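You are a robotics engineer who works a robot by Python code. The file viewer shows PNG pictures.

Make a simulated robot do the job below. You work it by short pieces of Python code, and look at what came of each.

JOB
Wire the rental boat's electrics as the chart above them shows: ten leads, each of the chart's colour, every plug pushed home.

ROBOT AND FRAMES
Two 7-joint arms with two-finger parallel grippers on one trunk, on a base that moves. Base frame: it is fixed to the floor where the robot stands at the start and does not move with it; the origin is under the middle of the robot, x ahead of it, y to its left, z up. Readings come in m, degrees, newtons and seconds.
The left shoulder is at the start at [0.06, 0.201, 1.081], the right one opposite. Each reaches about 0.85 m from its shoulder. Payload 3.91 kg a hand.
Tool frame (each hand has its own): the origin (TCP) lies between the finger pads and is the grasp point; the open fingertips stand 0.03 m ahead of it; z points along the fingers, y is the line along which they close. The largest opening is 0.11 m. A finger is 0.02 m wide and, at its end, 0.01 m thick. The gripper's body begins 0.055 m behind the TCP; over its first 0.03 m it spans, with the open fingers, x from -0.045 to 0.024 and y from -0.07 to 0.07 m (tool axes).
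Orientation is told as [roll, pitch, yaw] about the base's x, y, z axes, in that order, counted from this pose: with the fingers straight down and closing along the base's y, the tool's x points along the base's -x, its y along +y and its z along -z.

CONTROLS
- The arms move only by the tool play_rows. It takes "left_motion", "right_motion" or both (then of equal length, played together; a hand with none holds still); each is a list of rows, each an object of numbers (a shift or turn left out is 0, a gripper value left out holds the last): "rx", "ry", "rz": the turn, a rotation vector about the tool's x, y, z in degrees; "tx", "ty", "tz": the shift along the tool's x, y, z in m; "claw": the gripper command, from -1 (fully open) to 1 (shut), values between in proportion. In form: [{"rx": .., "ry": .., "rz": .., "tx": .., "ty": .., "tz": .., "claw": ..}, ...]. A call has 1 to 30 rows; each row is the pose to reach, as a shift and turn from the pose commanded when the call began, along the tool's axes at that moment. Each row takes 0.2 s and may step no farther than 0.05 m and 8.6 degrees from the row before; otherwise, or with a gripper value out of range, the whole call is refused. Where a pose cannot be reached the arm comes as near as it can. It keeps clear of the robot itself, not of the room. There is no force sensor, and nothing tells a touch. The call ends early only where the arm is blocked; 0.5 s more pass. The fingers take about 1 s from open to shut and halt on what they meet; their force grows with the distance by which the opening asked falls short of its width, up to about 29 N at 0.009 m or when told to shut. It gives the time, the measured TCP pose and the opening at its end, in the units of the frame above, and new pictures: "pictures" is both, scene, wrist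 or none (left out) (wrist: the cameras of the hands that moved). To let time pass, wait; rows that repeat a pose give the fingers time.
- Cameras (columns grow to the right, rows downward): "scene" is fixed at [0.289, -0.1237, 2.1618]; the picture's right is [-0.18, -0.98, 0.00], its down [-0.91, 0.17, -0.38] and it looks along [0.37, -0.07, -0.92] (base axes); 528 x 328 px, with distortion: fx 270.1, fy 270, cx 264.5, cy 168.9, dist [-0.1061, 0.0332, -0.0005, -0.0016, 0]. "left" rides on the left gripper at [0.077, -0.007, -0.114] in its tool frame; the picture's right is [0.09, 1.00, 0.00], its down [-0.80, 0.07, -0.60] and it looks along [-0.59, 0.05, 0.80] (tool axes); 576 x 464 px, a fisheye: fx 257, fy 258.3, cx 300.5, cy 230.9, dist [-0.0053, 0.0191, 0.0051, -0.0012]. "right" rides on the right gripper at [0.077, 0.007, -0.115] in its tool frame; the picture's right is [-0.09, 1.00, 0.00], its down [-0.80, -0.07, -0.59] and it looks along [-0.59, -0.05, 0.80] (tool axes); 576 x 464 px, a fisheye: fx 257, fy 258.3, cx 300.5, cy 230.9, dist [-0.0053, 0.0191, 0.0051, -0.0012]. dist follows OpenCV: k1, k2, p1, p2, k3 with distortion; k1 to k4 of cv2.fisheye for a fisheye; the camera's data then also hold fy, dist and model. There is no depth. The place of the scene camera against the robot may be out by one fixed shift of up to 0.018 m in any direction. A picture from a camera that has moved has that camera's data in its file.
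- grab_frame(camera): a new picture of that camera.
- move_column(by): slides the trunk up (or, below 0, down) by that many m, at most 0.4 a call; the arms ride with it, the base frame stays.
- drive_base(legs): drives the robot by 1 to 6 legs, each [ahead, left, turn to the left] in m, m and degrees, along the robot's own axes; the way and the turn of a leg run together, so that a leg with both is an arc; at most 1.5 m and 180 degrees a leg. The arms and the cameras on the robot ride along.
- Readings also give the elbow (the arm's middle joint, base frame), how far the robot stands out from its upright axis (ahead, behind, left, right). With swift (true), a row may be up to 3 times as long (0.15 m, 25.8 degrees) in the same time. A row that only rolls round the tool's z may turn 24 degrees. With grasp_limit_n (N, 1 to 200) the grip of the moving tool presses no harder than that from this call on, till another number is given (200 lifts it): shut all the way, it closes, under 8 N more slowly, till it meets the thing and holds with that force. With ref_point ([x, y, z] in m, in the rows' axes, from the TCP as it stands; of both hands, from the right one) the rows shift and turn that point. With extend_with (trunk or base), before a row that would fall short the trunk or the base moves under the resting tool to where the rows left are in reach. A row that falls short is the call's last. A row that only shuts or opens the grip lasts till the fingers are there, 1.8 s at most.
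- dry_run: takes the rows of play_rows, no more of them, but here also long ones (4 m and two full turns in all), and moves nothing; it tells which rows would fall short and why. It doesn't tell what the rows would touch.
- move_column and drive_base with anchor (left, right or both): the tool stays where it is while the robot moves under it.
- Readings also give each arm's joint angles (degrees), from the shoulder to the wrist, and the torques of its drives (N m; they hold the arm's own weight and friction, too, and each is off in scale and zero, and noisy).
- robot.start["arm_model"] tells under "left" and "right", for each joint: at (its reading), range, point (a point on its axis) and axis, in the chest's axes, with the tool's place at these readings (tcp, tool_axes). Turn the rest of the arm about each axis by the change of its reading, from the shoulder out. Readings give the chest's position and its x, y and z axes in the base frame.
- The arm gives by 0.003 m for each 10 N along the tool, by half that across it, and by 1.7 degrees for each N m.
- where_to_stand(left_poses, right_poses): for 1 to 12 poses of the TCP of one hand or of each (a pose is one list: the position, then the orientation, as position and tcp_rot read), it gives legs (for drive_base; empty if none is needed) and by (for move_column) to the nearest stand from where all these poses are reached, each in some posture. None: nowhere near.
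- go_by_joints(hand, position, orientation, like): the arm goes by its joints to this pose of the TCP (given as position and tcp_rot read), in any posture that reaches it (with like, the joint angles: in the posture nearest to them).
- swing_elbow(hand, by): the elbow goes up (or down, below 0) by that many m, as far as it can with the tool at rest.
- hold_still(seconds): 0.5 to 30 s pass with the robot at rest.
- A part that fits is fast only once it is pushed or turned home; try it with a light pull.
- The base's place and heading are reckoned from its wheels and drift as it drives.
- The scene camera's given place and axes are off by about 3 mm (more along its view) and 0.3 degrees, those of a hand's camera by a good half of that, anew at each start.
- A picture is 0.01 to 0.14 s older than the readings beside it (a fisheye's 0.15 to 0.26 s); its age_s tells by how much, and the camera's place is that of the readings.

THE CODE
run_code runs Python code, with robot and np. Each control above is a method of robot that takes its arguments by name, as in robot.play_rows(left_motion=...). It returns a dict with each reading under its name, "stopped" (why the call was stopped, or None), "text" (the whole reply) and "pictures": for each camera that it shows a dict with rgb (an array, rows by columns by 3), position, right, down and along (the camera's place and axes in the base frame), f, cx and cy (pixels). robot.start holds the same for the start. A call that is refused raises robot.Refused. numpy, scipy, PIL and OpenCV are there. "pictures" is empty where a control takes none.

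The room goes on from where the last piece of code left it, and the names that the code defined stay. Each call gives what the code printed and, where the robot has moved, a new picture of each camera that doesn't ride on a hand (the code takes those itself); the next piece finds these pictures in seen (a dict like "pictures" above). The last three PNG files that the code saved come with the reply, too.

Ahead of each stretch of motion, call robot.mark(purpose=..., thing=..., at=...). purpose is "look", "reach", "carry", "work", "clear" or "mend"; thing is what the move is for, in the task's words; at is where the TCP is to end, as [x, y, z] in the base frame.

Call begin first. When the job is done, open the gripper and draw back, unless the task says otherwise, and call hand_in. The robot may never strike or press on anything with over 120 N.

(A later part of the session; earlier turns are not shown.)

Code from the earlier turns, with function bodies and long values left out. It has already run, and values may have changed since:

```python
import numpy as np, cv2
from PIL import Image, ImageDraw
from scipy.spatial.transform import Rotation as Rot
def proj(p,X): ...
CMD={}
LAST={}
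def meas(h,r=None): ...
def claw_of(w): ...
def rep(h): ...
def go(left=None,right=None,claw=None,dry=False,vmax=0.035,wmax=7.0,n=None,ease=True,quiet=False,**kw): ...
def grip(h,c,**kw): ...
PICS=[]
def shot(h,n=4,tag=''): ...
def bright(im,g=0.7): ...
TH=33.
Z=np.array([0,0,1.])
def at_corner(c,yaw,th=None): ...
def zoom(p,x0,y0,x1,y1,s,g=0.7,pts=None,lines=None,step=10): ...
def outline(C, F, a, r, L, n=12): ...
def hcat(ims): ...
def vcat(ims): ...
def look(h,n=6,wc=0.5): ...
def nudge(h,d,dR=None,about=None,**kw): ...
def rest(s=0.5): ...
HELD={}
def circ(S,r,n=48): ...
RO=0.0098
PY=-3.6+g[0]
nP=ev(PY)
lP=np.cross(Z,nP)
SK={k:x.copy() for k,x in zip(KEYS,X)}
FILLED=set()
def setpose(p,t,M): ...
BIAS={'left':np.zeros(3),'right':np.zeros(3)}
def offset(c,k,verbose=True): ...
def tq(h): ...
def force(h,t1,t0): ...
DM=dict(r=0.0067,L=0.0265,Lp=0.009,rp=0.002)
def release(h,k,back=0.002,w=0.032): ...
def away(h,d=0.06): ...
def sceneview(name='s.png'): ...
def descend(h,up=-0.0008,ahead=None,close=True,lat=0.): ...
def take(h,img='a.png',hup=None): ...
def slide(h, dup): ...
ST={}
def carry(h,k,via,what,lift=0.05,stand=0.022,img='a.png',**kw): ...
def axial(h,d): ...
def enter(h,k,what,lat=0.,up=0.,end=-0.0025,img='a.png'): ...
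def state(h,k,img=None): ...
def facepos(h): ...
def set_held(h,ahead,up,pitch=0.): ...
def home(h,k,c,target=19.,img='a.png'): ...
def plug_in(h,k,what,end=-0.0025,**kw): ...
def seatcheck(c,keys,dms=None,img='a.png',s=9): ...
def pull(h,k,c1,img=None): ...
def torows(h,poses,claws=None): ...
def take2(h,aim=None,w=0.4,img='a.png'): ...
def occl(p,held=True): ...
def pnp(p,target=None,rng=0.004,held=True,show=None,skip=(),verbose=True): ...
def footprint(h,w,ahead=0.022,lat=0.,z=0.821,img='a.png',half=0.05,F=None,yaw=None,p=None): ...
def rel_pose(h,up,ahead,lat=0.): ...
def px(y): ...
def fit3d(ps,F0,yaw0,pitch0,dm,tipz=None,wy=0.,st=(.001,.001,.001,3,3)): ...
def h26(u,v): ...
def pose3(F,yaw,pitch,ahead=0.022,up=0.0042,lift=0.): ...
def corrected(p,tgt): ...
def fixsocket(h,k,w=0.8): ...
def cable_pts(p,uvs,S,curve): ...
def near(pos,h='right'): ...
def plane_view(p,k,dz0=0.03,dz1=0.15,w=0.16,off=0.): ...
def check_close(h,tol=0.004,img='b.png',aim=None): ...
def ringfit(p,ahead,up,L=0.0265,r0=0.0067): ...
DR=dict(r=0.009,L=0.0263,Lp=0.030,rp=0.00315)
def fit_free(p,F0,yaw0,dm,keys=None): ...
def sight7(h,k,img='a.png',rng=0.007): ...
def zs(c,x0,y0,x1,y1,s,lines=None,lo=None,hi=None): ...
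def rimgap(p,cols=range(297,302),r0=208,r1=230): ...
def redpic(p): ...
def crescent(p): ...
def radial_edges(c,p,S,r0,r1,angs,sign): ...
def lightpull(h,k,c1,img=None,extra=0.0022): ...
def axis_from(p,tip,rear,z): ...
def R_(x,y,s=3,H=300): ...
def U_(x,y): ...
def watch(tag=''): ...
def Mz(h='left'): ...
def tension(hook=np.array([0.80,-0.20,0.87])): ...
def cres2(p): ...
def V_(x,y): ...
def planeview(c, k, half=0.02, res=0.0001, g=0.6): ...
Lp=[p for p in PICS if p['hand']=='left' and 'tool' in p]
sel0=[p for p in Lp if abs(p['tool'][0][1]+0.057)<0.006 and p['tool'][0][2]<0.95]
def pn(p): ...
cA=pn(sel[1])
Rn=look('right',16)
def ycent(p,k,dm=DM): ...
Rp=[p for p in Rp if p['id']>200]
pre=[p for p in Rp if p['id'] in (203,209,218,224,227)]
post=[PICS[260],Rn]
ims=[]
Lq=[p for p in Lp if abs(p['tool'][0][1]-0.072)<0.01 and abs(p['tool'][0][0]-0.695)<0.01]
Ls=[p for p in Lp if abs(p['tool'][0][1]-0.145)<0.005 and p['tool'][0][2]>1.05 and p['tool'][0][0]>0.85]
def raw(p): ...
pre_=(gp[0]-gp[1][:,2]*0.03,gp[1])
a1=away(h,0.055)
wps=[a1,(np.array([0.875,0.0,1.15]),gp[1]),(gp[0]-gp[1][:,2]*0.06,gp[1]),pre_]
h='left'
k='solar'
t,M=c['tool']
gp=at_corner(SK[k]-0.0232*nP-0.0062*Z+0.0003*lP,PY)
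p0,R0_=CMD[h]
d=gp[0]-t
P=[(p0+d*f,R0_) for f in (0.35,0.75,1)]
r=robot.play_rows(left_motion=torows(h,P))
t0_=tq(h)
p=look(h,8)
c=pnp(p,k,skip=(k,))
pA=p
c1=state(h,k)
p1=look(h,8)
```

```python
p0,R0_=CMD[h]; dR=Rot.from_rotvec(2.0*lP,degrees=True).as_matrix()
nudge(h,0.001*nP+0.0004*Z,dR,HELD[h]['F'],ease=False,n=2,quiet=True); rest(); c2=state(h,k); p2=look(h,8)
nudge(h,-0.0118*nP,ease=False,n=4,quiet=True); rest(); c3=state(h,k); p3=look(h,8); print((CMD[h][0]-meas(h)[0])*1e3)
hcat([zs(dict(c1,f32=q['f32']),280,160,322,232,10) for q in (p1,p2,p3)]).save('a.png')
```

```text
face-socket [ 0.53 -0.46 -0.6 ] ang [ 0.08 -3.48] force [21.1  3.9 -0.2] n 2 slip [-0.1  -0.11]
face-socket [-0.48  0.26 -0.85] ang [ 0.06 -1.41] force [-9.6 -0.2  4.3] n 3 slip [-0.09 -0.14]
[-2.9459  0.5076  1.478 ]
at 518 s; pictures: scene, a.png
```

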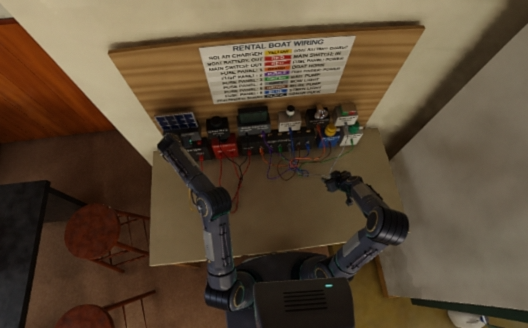

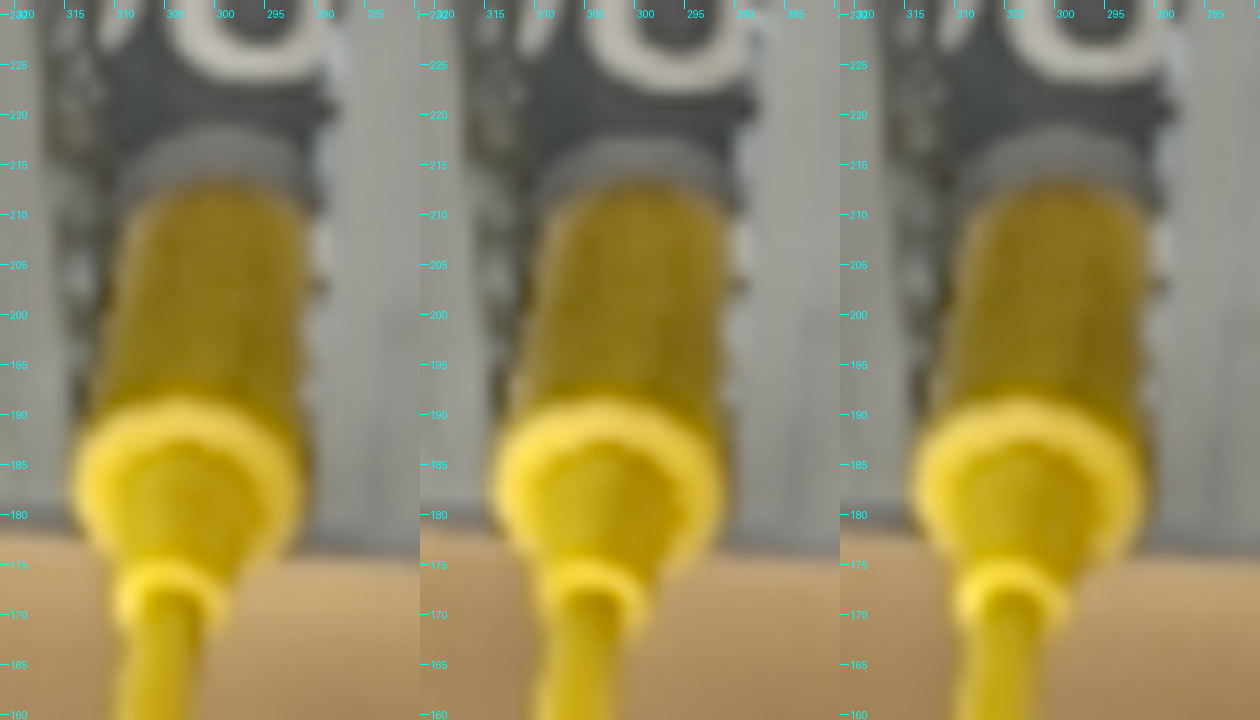

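```python
h='left'
p0,R0_=CMD[h]; P=[(p0+d*nP,R0_) for d in (0.004,0.0085,0.0085,0.004,0.003,0.003)]
r=robot.play_rows(left_motion=torows(h,P,[1,1,1,1,claw_of(0.03),claw_of(0.03)])); LAST['r']=r; CMD[h]=P[-1]; rep(h)
if r['left_grip_width']<0.024: rest()
FILLED.add('solar'); HELD[h]=None
end=at_corner((0.66,0.06,1.13),-20)
wps=[away(h,0.07),end]
d=go(left=wps,dry=True)
if 'every row is in reach' in d['text']:
    robot.mark(purpose='clear',thing='yellow lead at SOLAR CHARGER OUT',at=end[0].tolist())
    go(left=wps,claw={h:lambda n:[claw_of(0.03)]*4+[-1.0]*(n-4)}); rest()
    pL=look('left',14); pR=look('right',14)
    bright(Image.fromarray(pL['rgb'][:330][::-1,::-1])).resize((1728,990),Image.LANCZOS).save('a.png')
    bright(Image.fromarray(pR['rgb'][60:420][::-1,::-1])).resize((1728,1080),Image.LANCZOS).save('b.png')
    ps=shot('scene',10); bright(Image.fromarray(ps['rgb'][35:235,140:400])).resize((1560,1200),Image.LANCZOS).save('s.png')
```

```text
left t=519.8 [0.9234 0.1461 1.0965] [  0.2 -31.5  -3.1] err mm [ 1.2 -0.5  2.3] w 0.0296 q [-18.9, 58.9, -66.8, 55.4, 54.1, 55.0, -39.7] el [0.5426, 0.0025, 1.3173] stop None
11 rows: every row is in reach
left t=522.5 [0.6501 0.0611 1.1595] [  0.1 -33.2 -19.6] err mm [-2.4 -1.6 -1.1] w 0.1101 q [-86.3, 26.3, -105.3, 115.1, 38.4, 43.7, -60.2] el [0.2824, -0.0046, 1.4578] stop None
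at 523 s; pictures: scene, a.png, b.png, s.png
```

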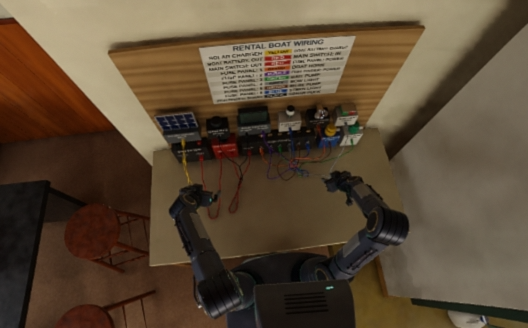

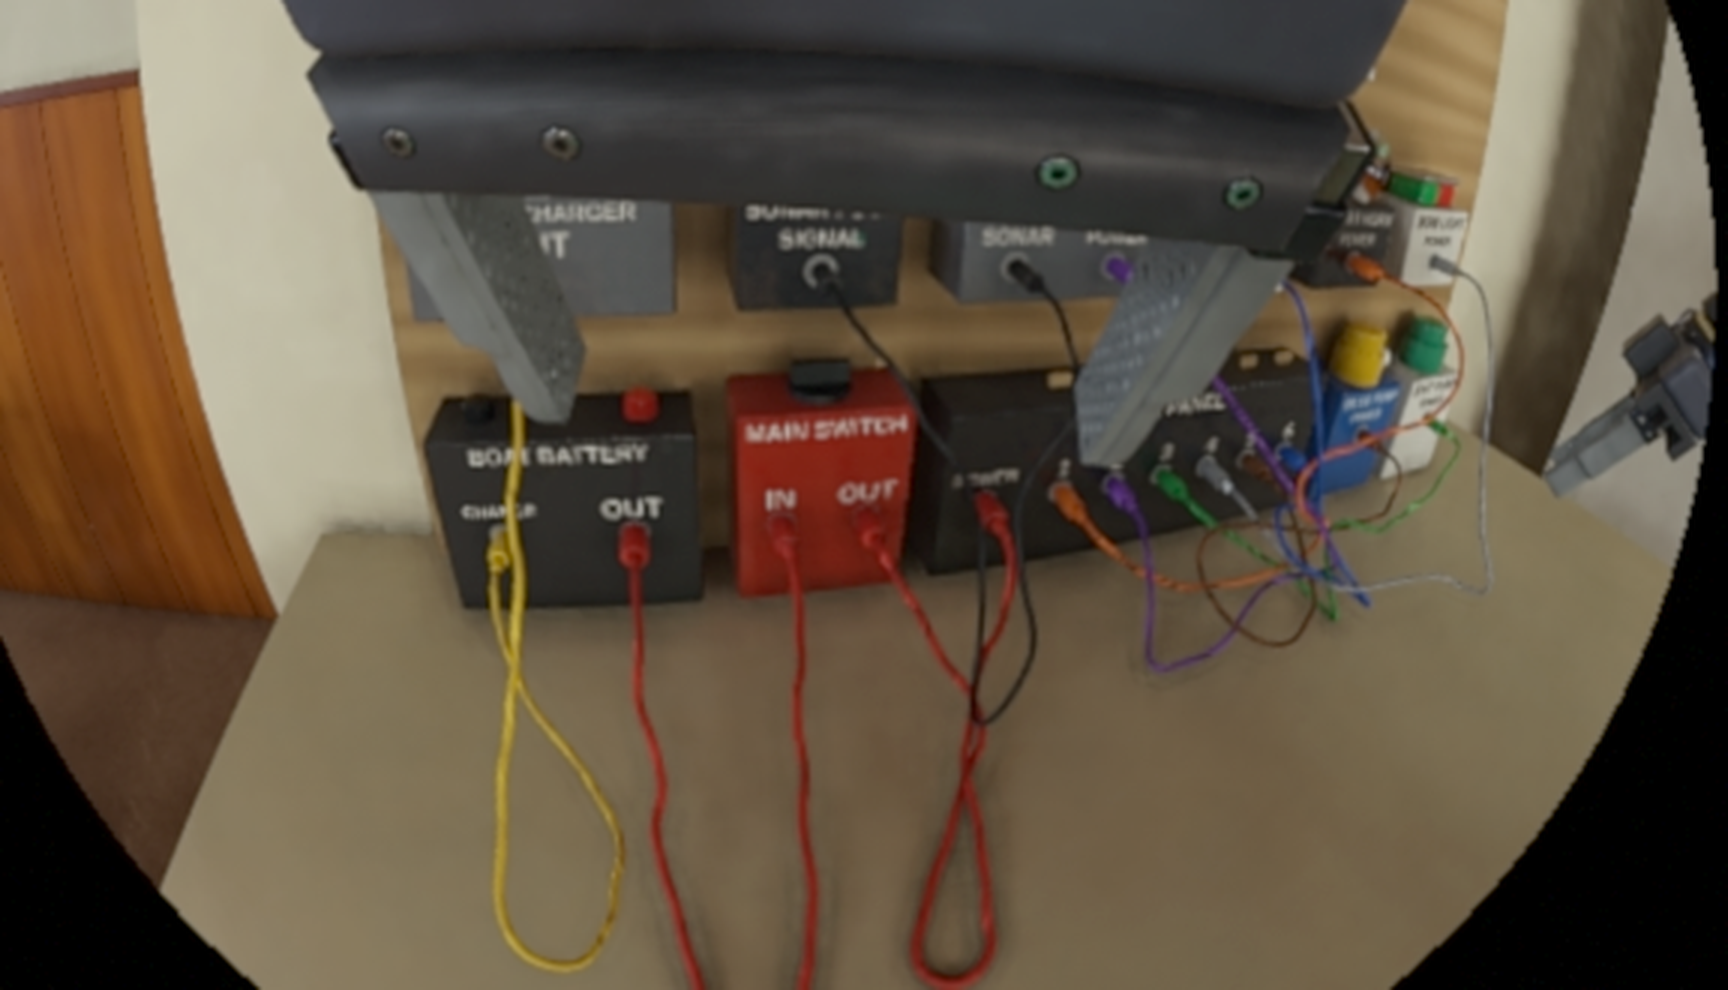

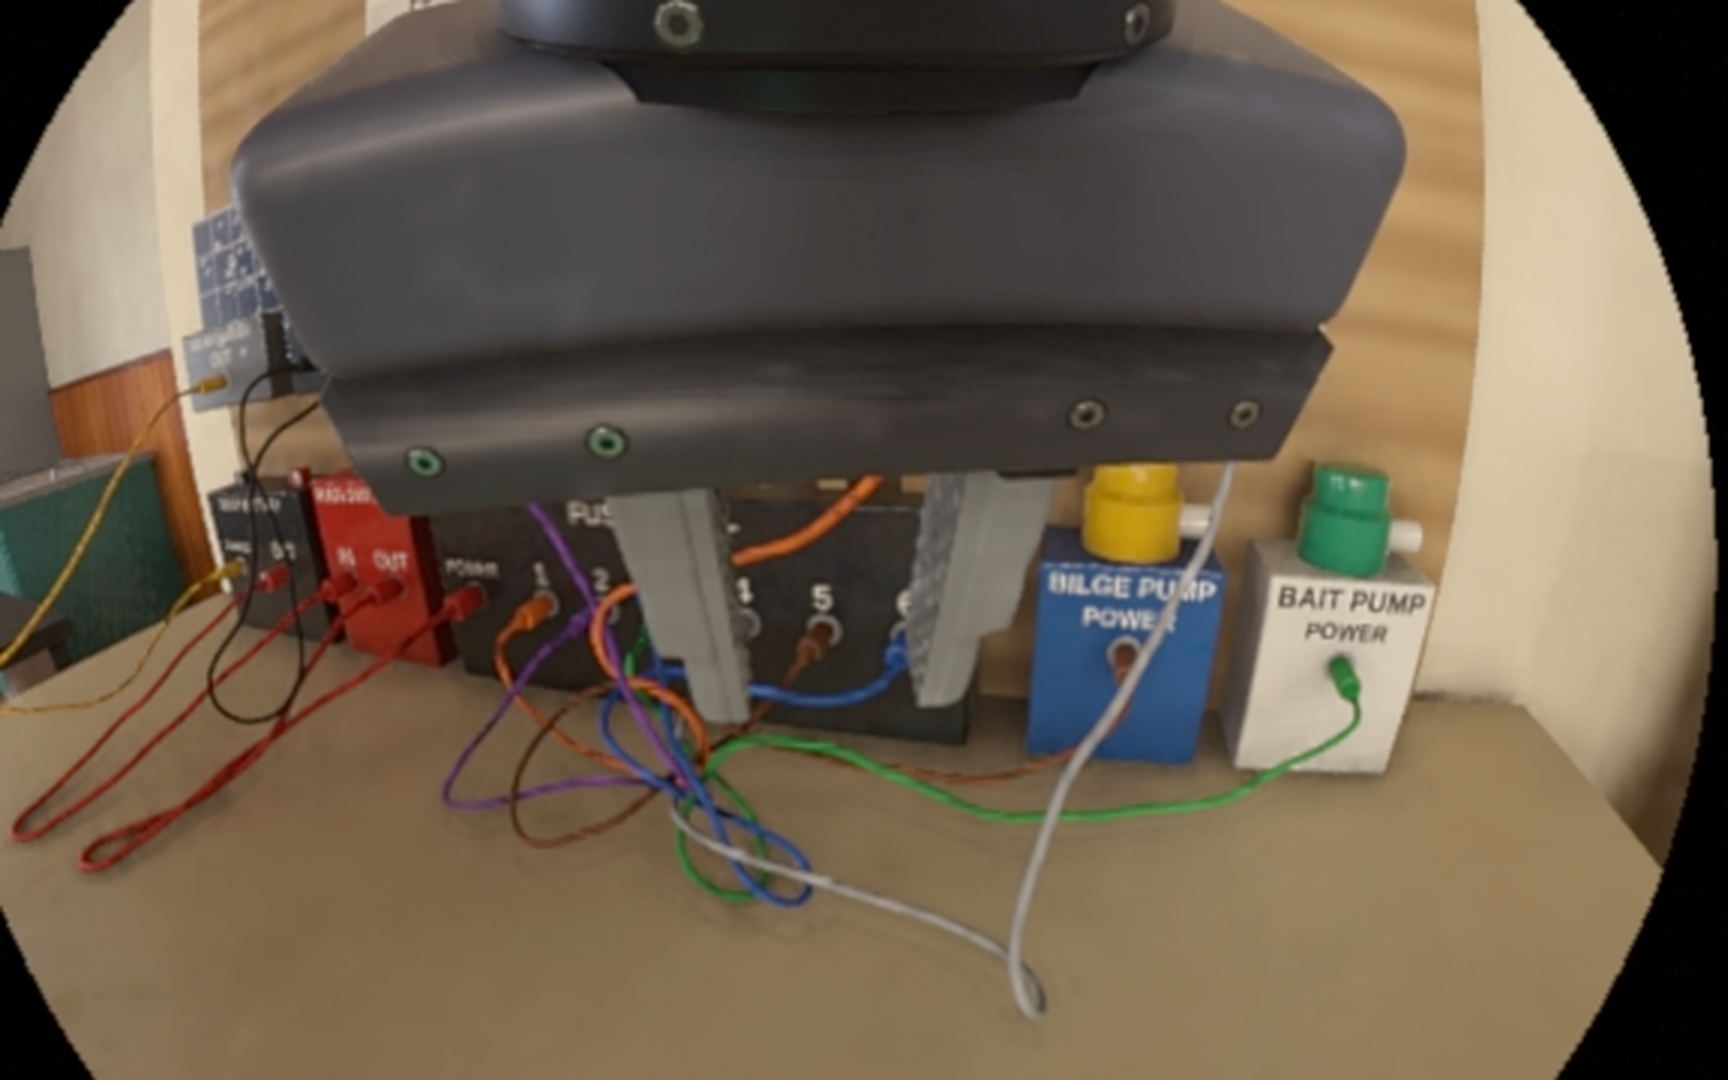

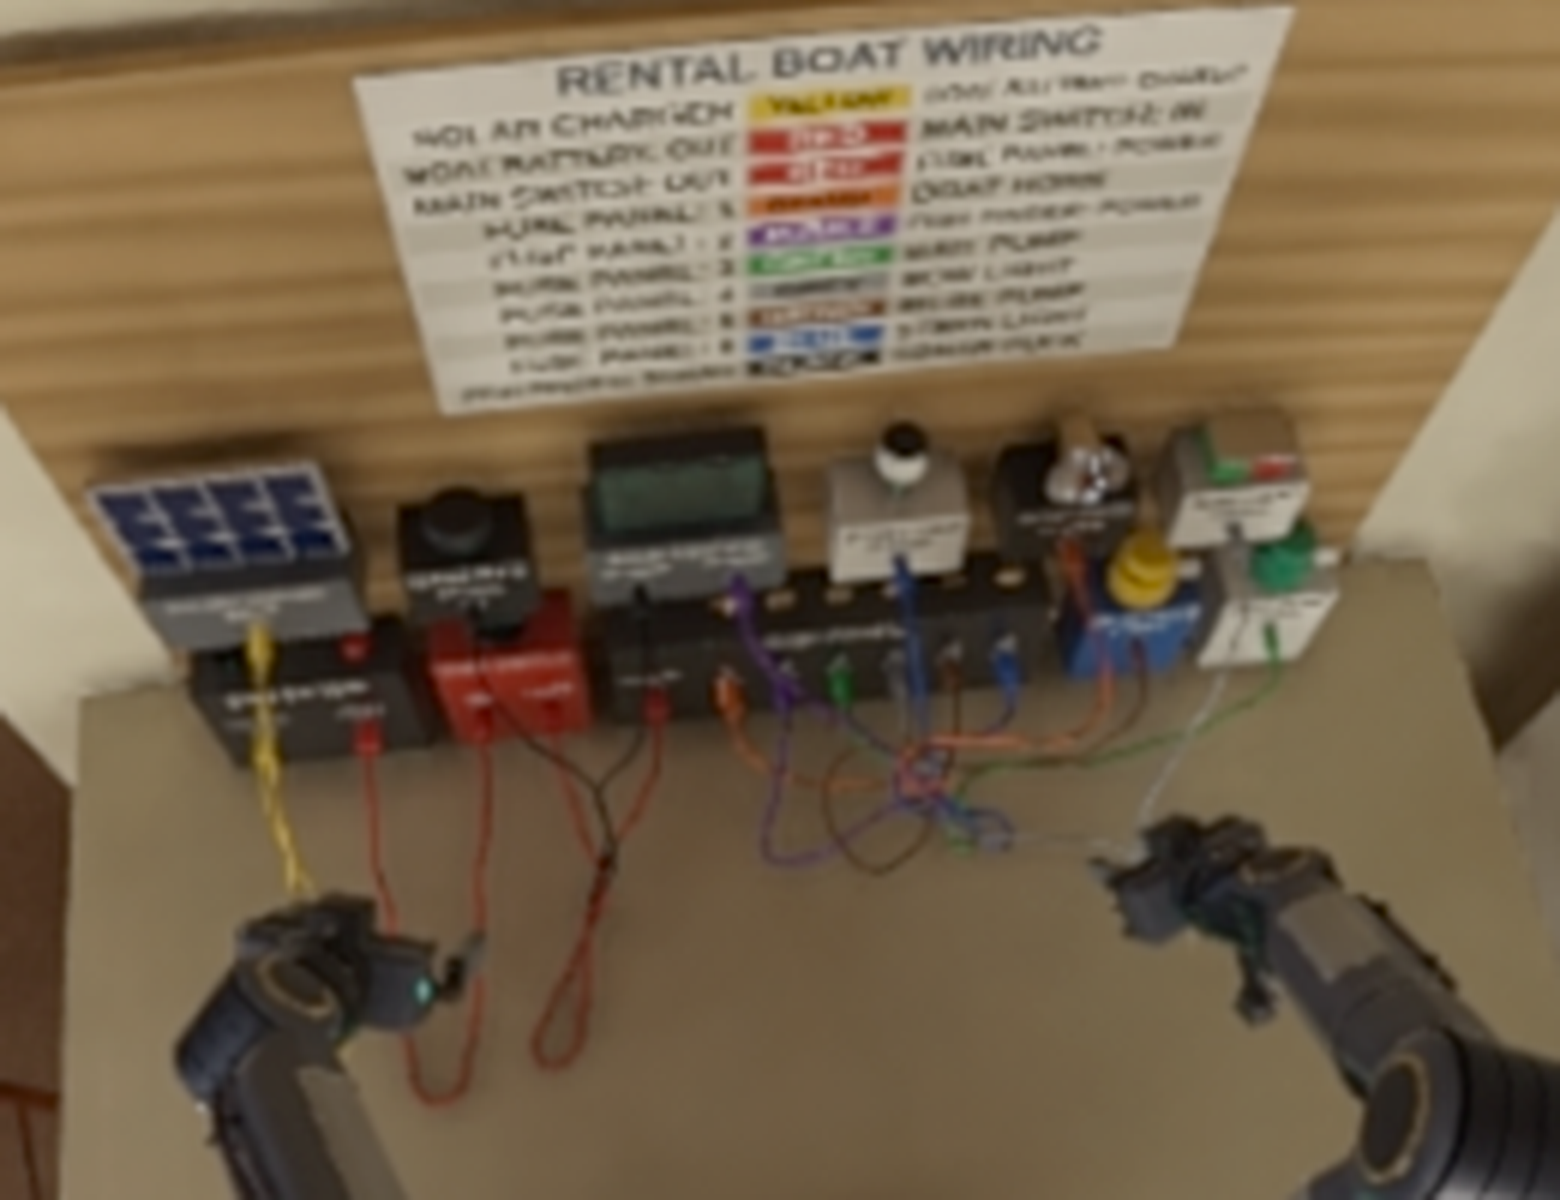

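```python
h='right'
end=at_corner((0.67,-0.45,1.13),-5)
d=go(right=[end],dry=True)
if 'every row is in reach' in d['text']:
    robot.mark(purpose='clear',thing='the wired leads',at=end[0].tolist())
    go(right=[end],claw={h:-1.0}); rest()
pR=look('right',16); cR=pnp(pR,None,held=False,rng=0.005)
bright(Image.fromarray(pR['rgb'][:300][::-1,::-1])).resize((1728,900),Image.LANCZOS).save('a.png')
seatcheck(cR,['stern','horn','bow','bait','bilge','f6','f5'],None,'b.png',s=4)
seatcheck(cR,['f4','f3','f2','f1','fP','fiR','fiL'],{'fP':DR},'c.png',s=4)
```

```text
6 rows: every row is in reach
right t=524.7 [ 0.6613 -0.4467  1.1612] [ -0.2 -33.1  -4.9] err mm [-0.8  2.6  0.6] w 0.1095 q [-89.9, 19.6, -102.6, 114.5, 7.0, 32.6, -12.7] el [0.2723, -0.3727, 1.4586] stop None
pnp d [-4.4 -1.   0.8] [-0.    0.05 -0.02] sd [0.8 0.8 0.7] f3(0.2,-0.2) bilge(-0.1,0.4) fiR(-0.0,0.1) fiL(-0.0,0.2) f5(-0.1,0.1) stern(0.2,-0.2) bow(0.2,-0.1) horn(-0.1,-0.1) f4(-0.1,0.0)
stern face at 1.6 mm, sc 1.79
horn face at 1.8 mm, sc 1.82
bow face at 2.8 mm, sc 1.70
bait face at 2.8 mm, sc 1.99
bilge face at 0.2 mm, sc 1.50
f6 face at -2.0 mm, sc 1.50
f5 face at -1.4 mm, sc 1.14
f4 face at -4.0 mm, sc 1.30
f3 face at -3.2 mm, sc 0.95
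f2 face at 0.8 mm, sc 0.88
f1 face at 1.8 mm, sc 1.51
fP face at -0.4 mm, sc 1.36
fiR face at -0.6 mm, sc 1.04
fiL face at -2.0 mm, sc 1.33
at 525 s; pictures: scene, a.png, b.png, c.png
```

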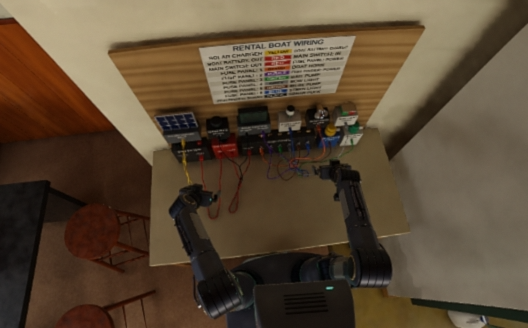

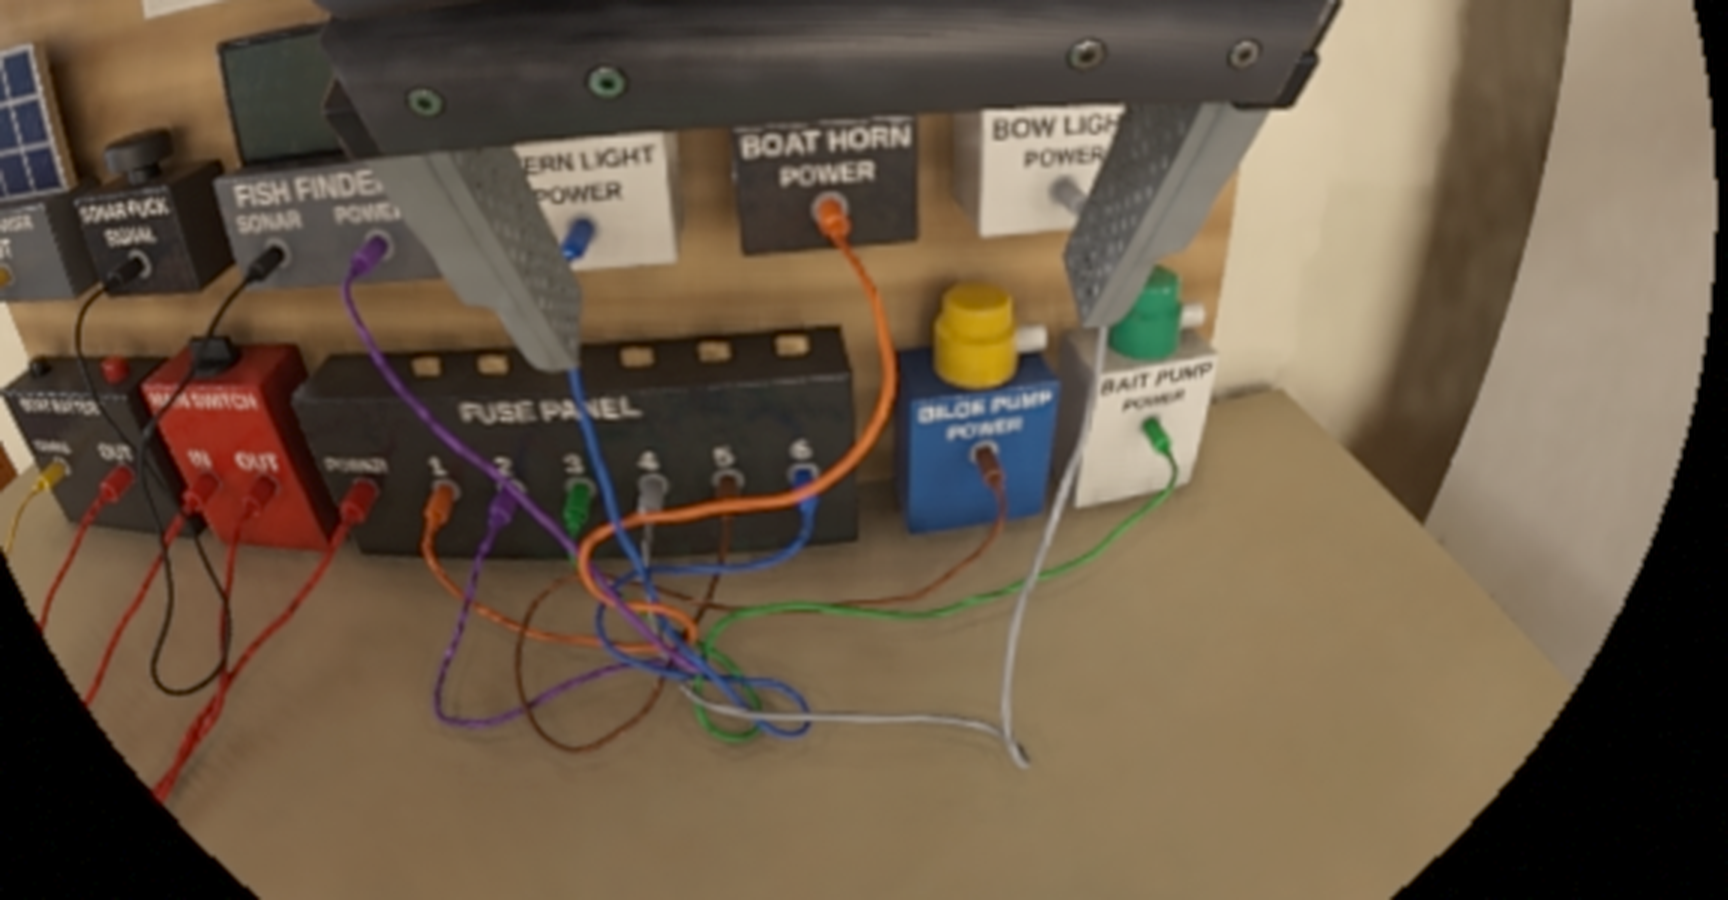

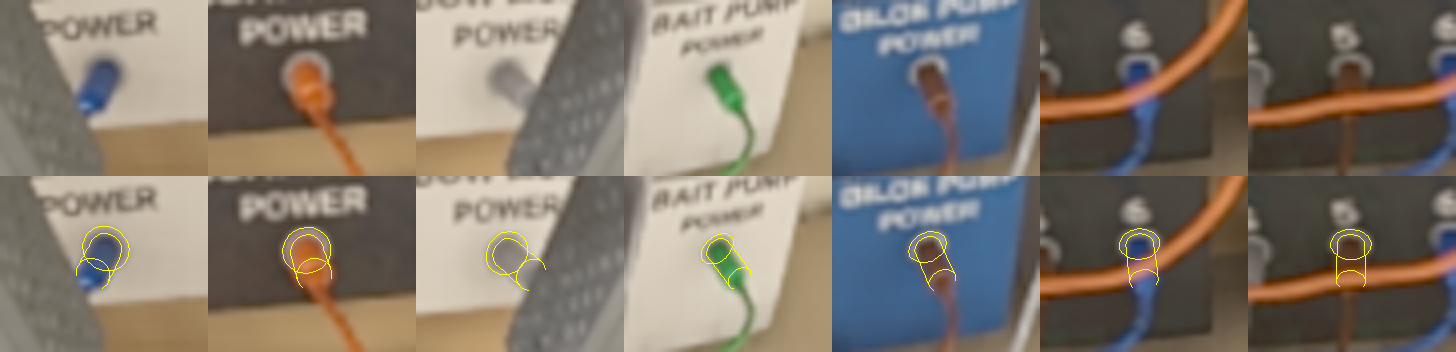

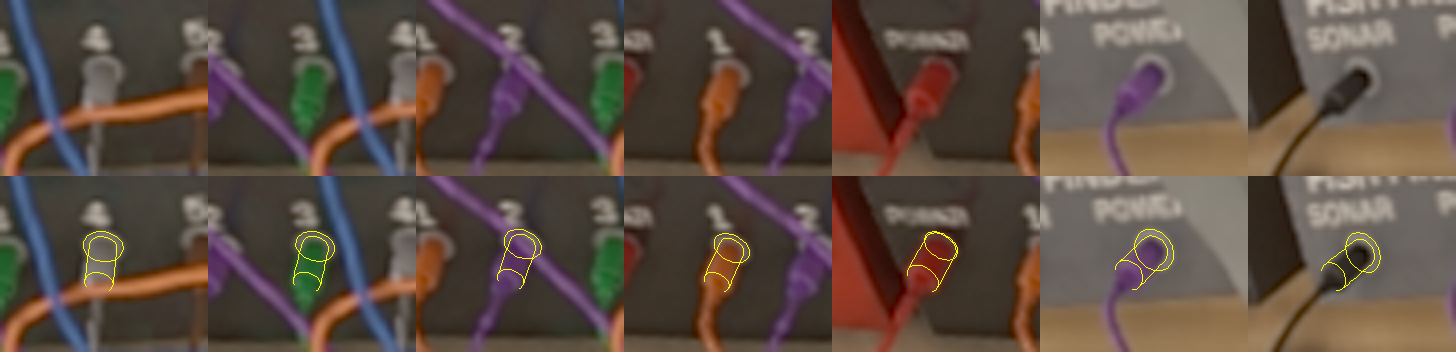

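```python
Lp=[p for p in PICS if p['hand']=='left' and 'tool' in p]
sf=[p for p in Lp if abs(p['tool'][0][1]+0.145)<0.006 and p['tool'][0][2]>1.05]; cS=pn(sf[1])
seatcheck(cS,['f2','f3','f4','f5','f6','fiR'],None,'a.png',s=5)
pa=PICS[203]; pb=[p for p in PICS if p['hand']=='right' and 'tool' in p and abs(p['tool'][0][1]+0.483)<0.012 and p['tool'][0][2]<1.1][-1]; print(pa['id'],pb['id'])
rows=[]
for p in (pa,pb):
    row=[]
    for kk in ('f5','f6','bilge','bait'):
        u=proj(pa,SK[kk]-0.012*nP).round().astype(int); row.append(zoom(p,u[0]-16,u[1]-14,u[0]+16,u[1]+14,10,step=1000))
    rows.append(hcat(row))
vcat(rows).save('b.png')
rb=[p for p in PICS if p['hand']=='right' and 'tool' in p and p['id']>150 and p['id']<200 and p['tool'][0][1]<-0.5]
ims=[]
for p in (rb[0],rb[-1],pL):
    u=proj(p,SK['bow']-0.012*nP).round().astype(int); c_=setpose(p,p['tool'][0]+BIAS[p['hand']],p['tool'][1])
    ims.append(vcat([zoom(p,u[0]-16,u[1]-14,u[0]+16,u[1]+14,10,g=1.0,step=1000),zoom(c_,u[0]-16,u[1]-14,u[0]+16,u[1]+14,10,g=1.0,step=1000,lines=[proj(c_,q) for q in outline(np.array(c_['position']),SK['bow'],nP,DM['r'],DM['L']).values()])]))
hcat(ims).save('c.png')
```

```text
f2 face at -0.8 mm, sc 0.89
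f3 face at 0.4 mm, sc 1.04
f4 face at 1.8 mm, sc 1.10
f5 face at -1.0 mm, sc 0.82
f6 face at 2.2 mm, sc 1.22
fiR face at -0.0 mm, sc 0.88
203 289
at 525 s; pictures: a.png, b.png, c.png
```

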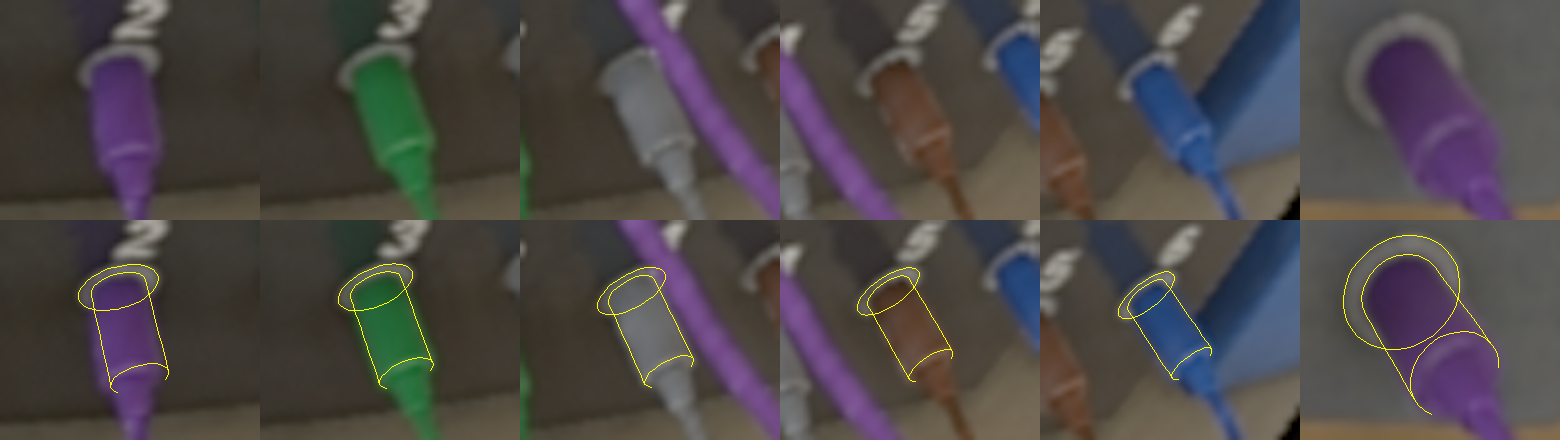

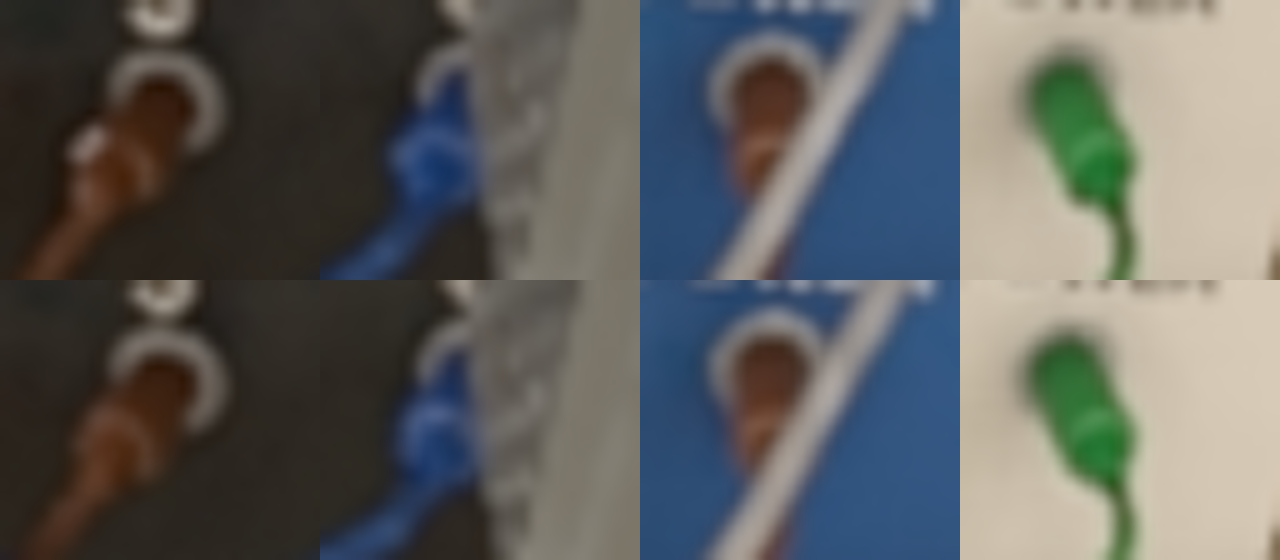

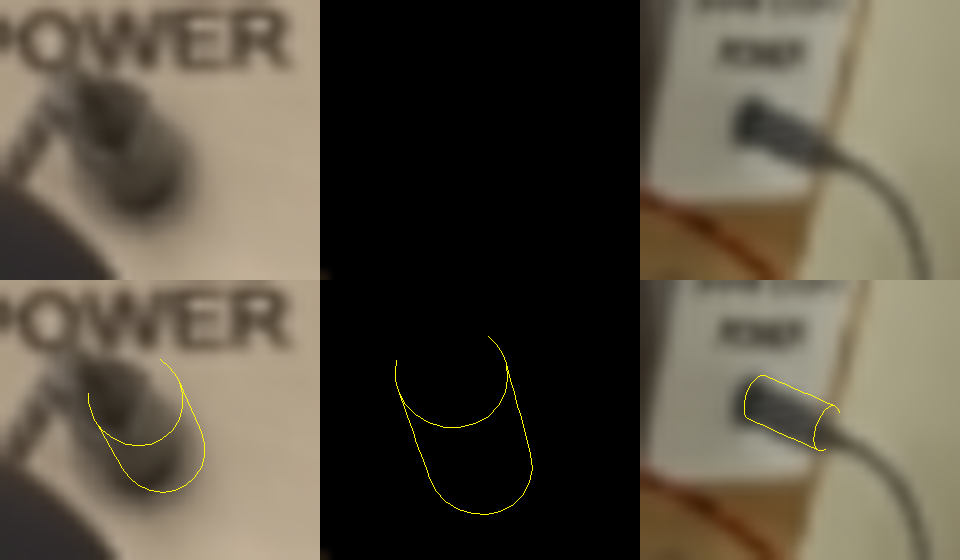

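Request:
hand_in()

```text
Handed in.
```

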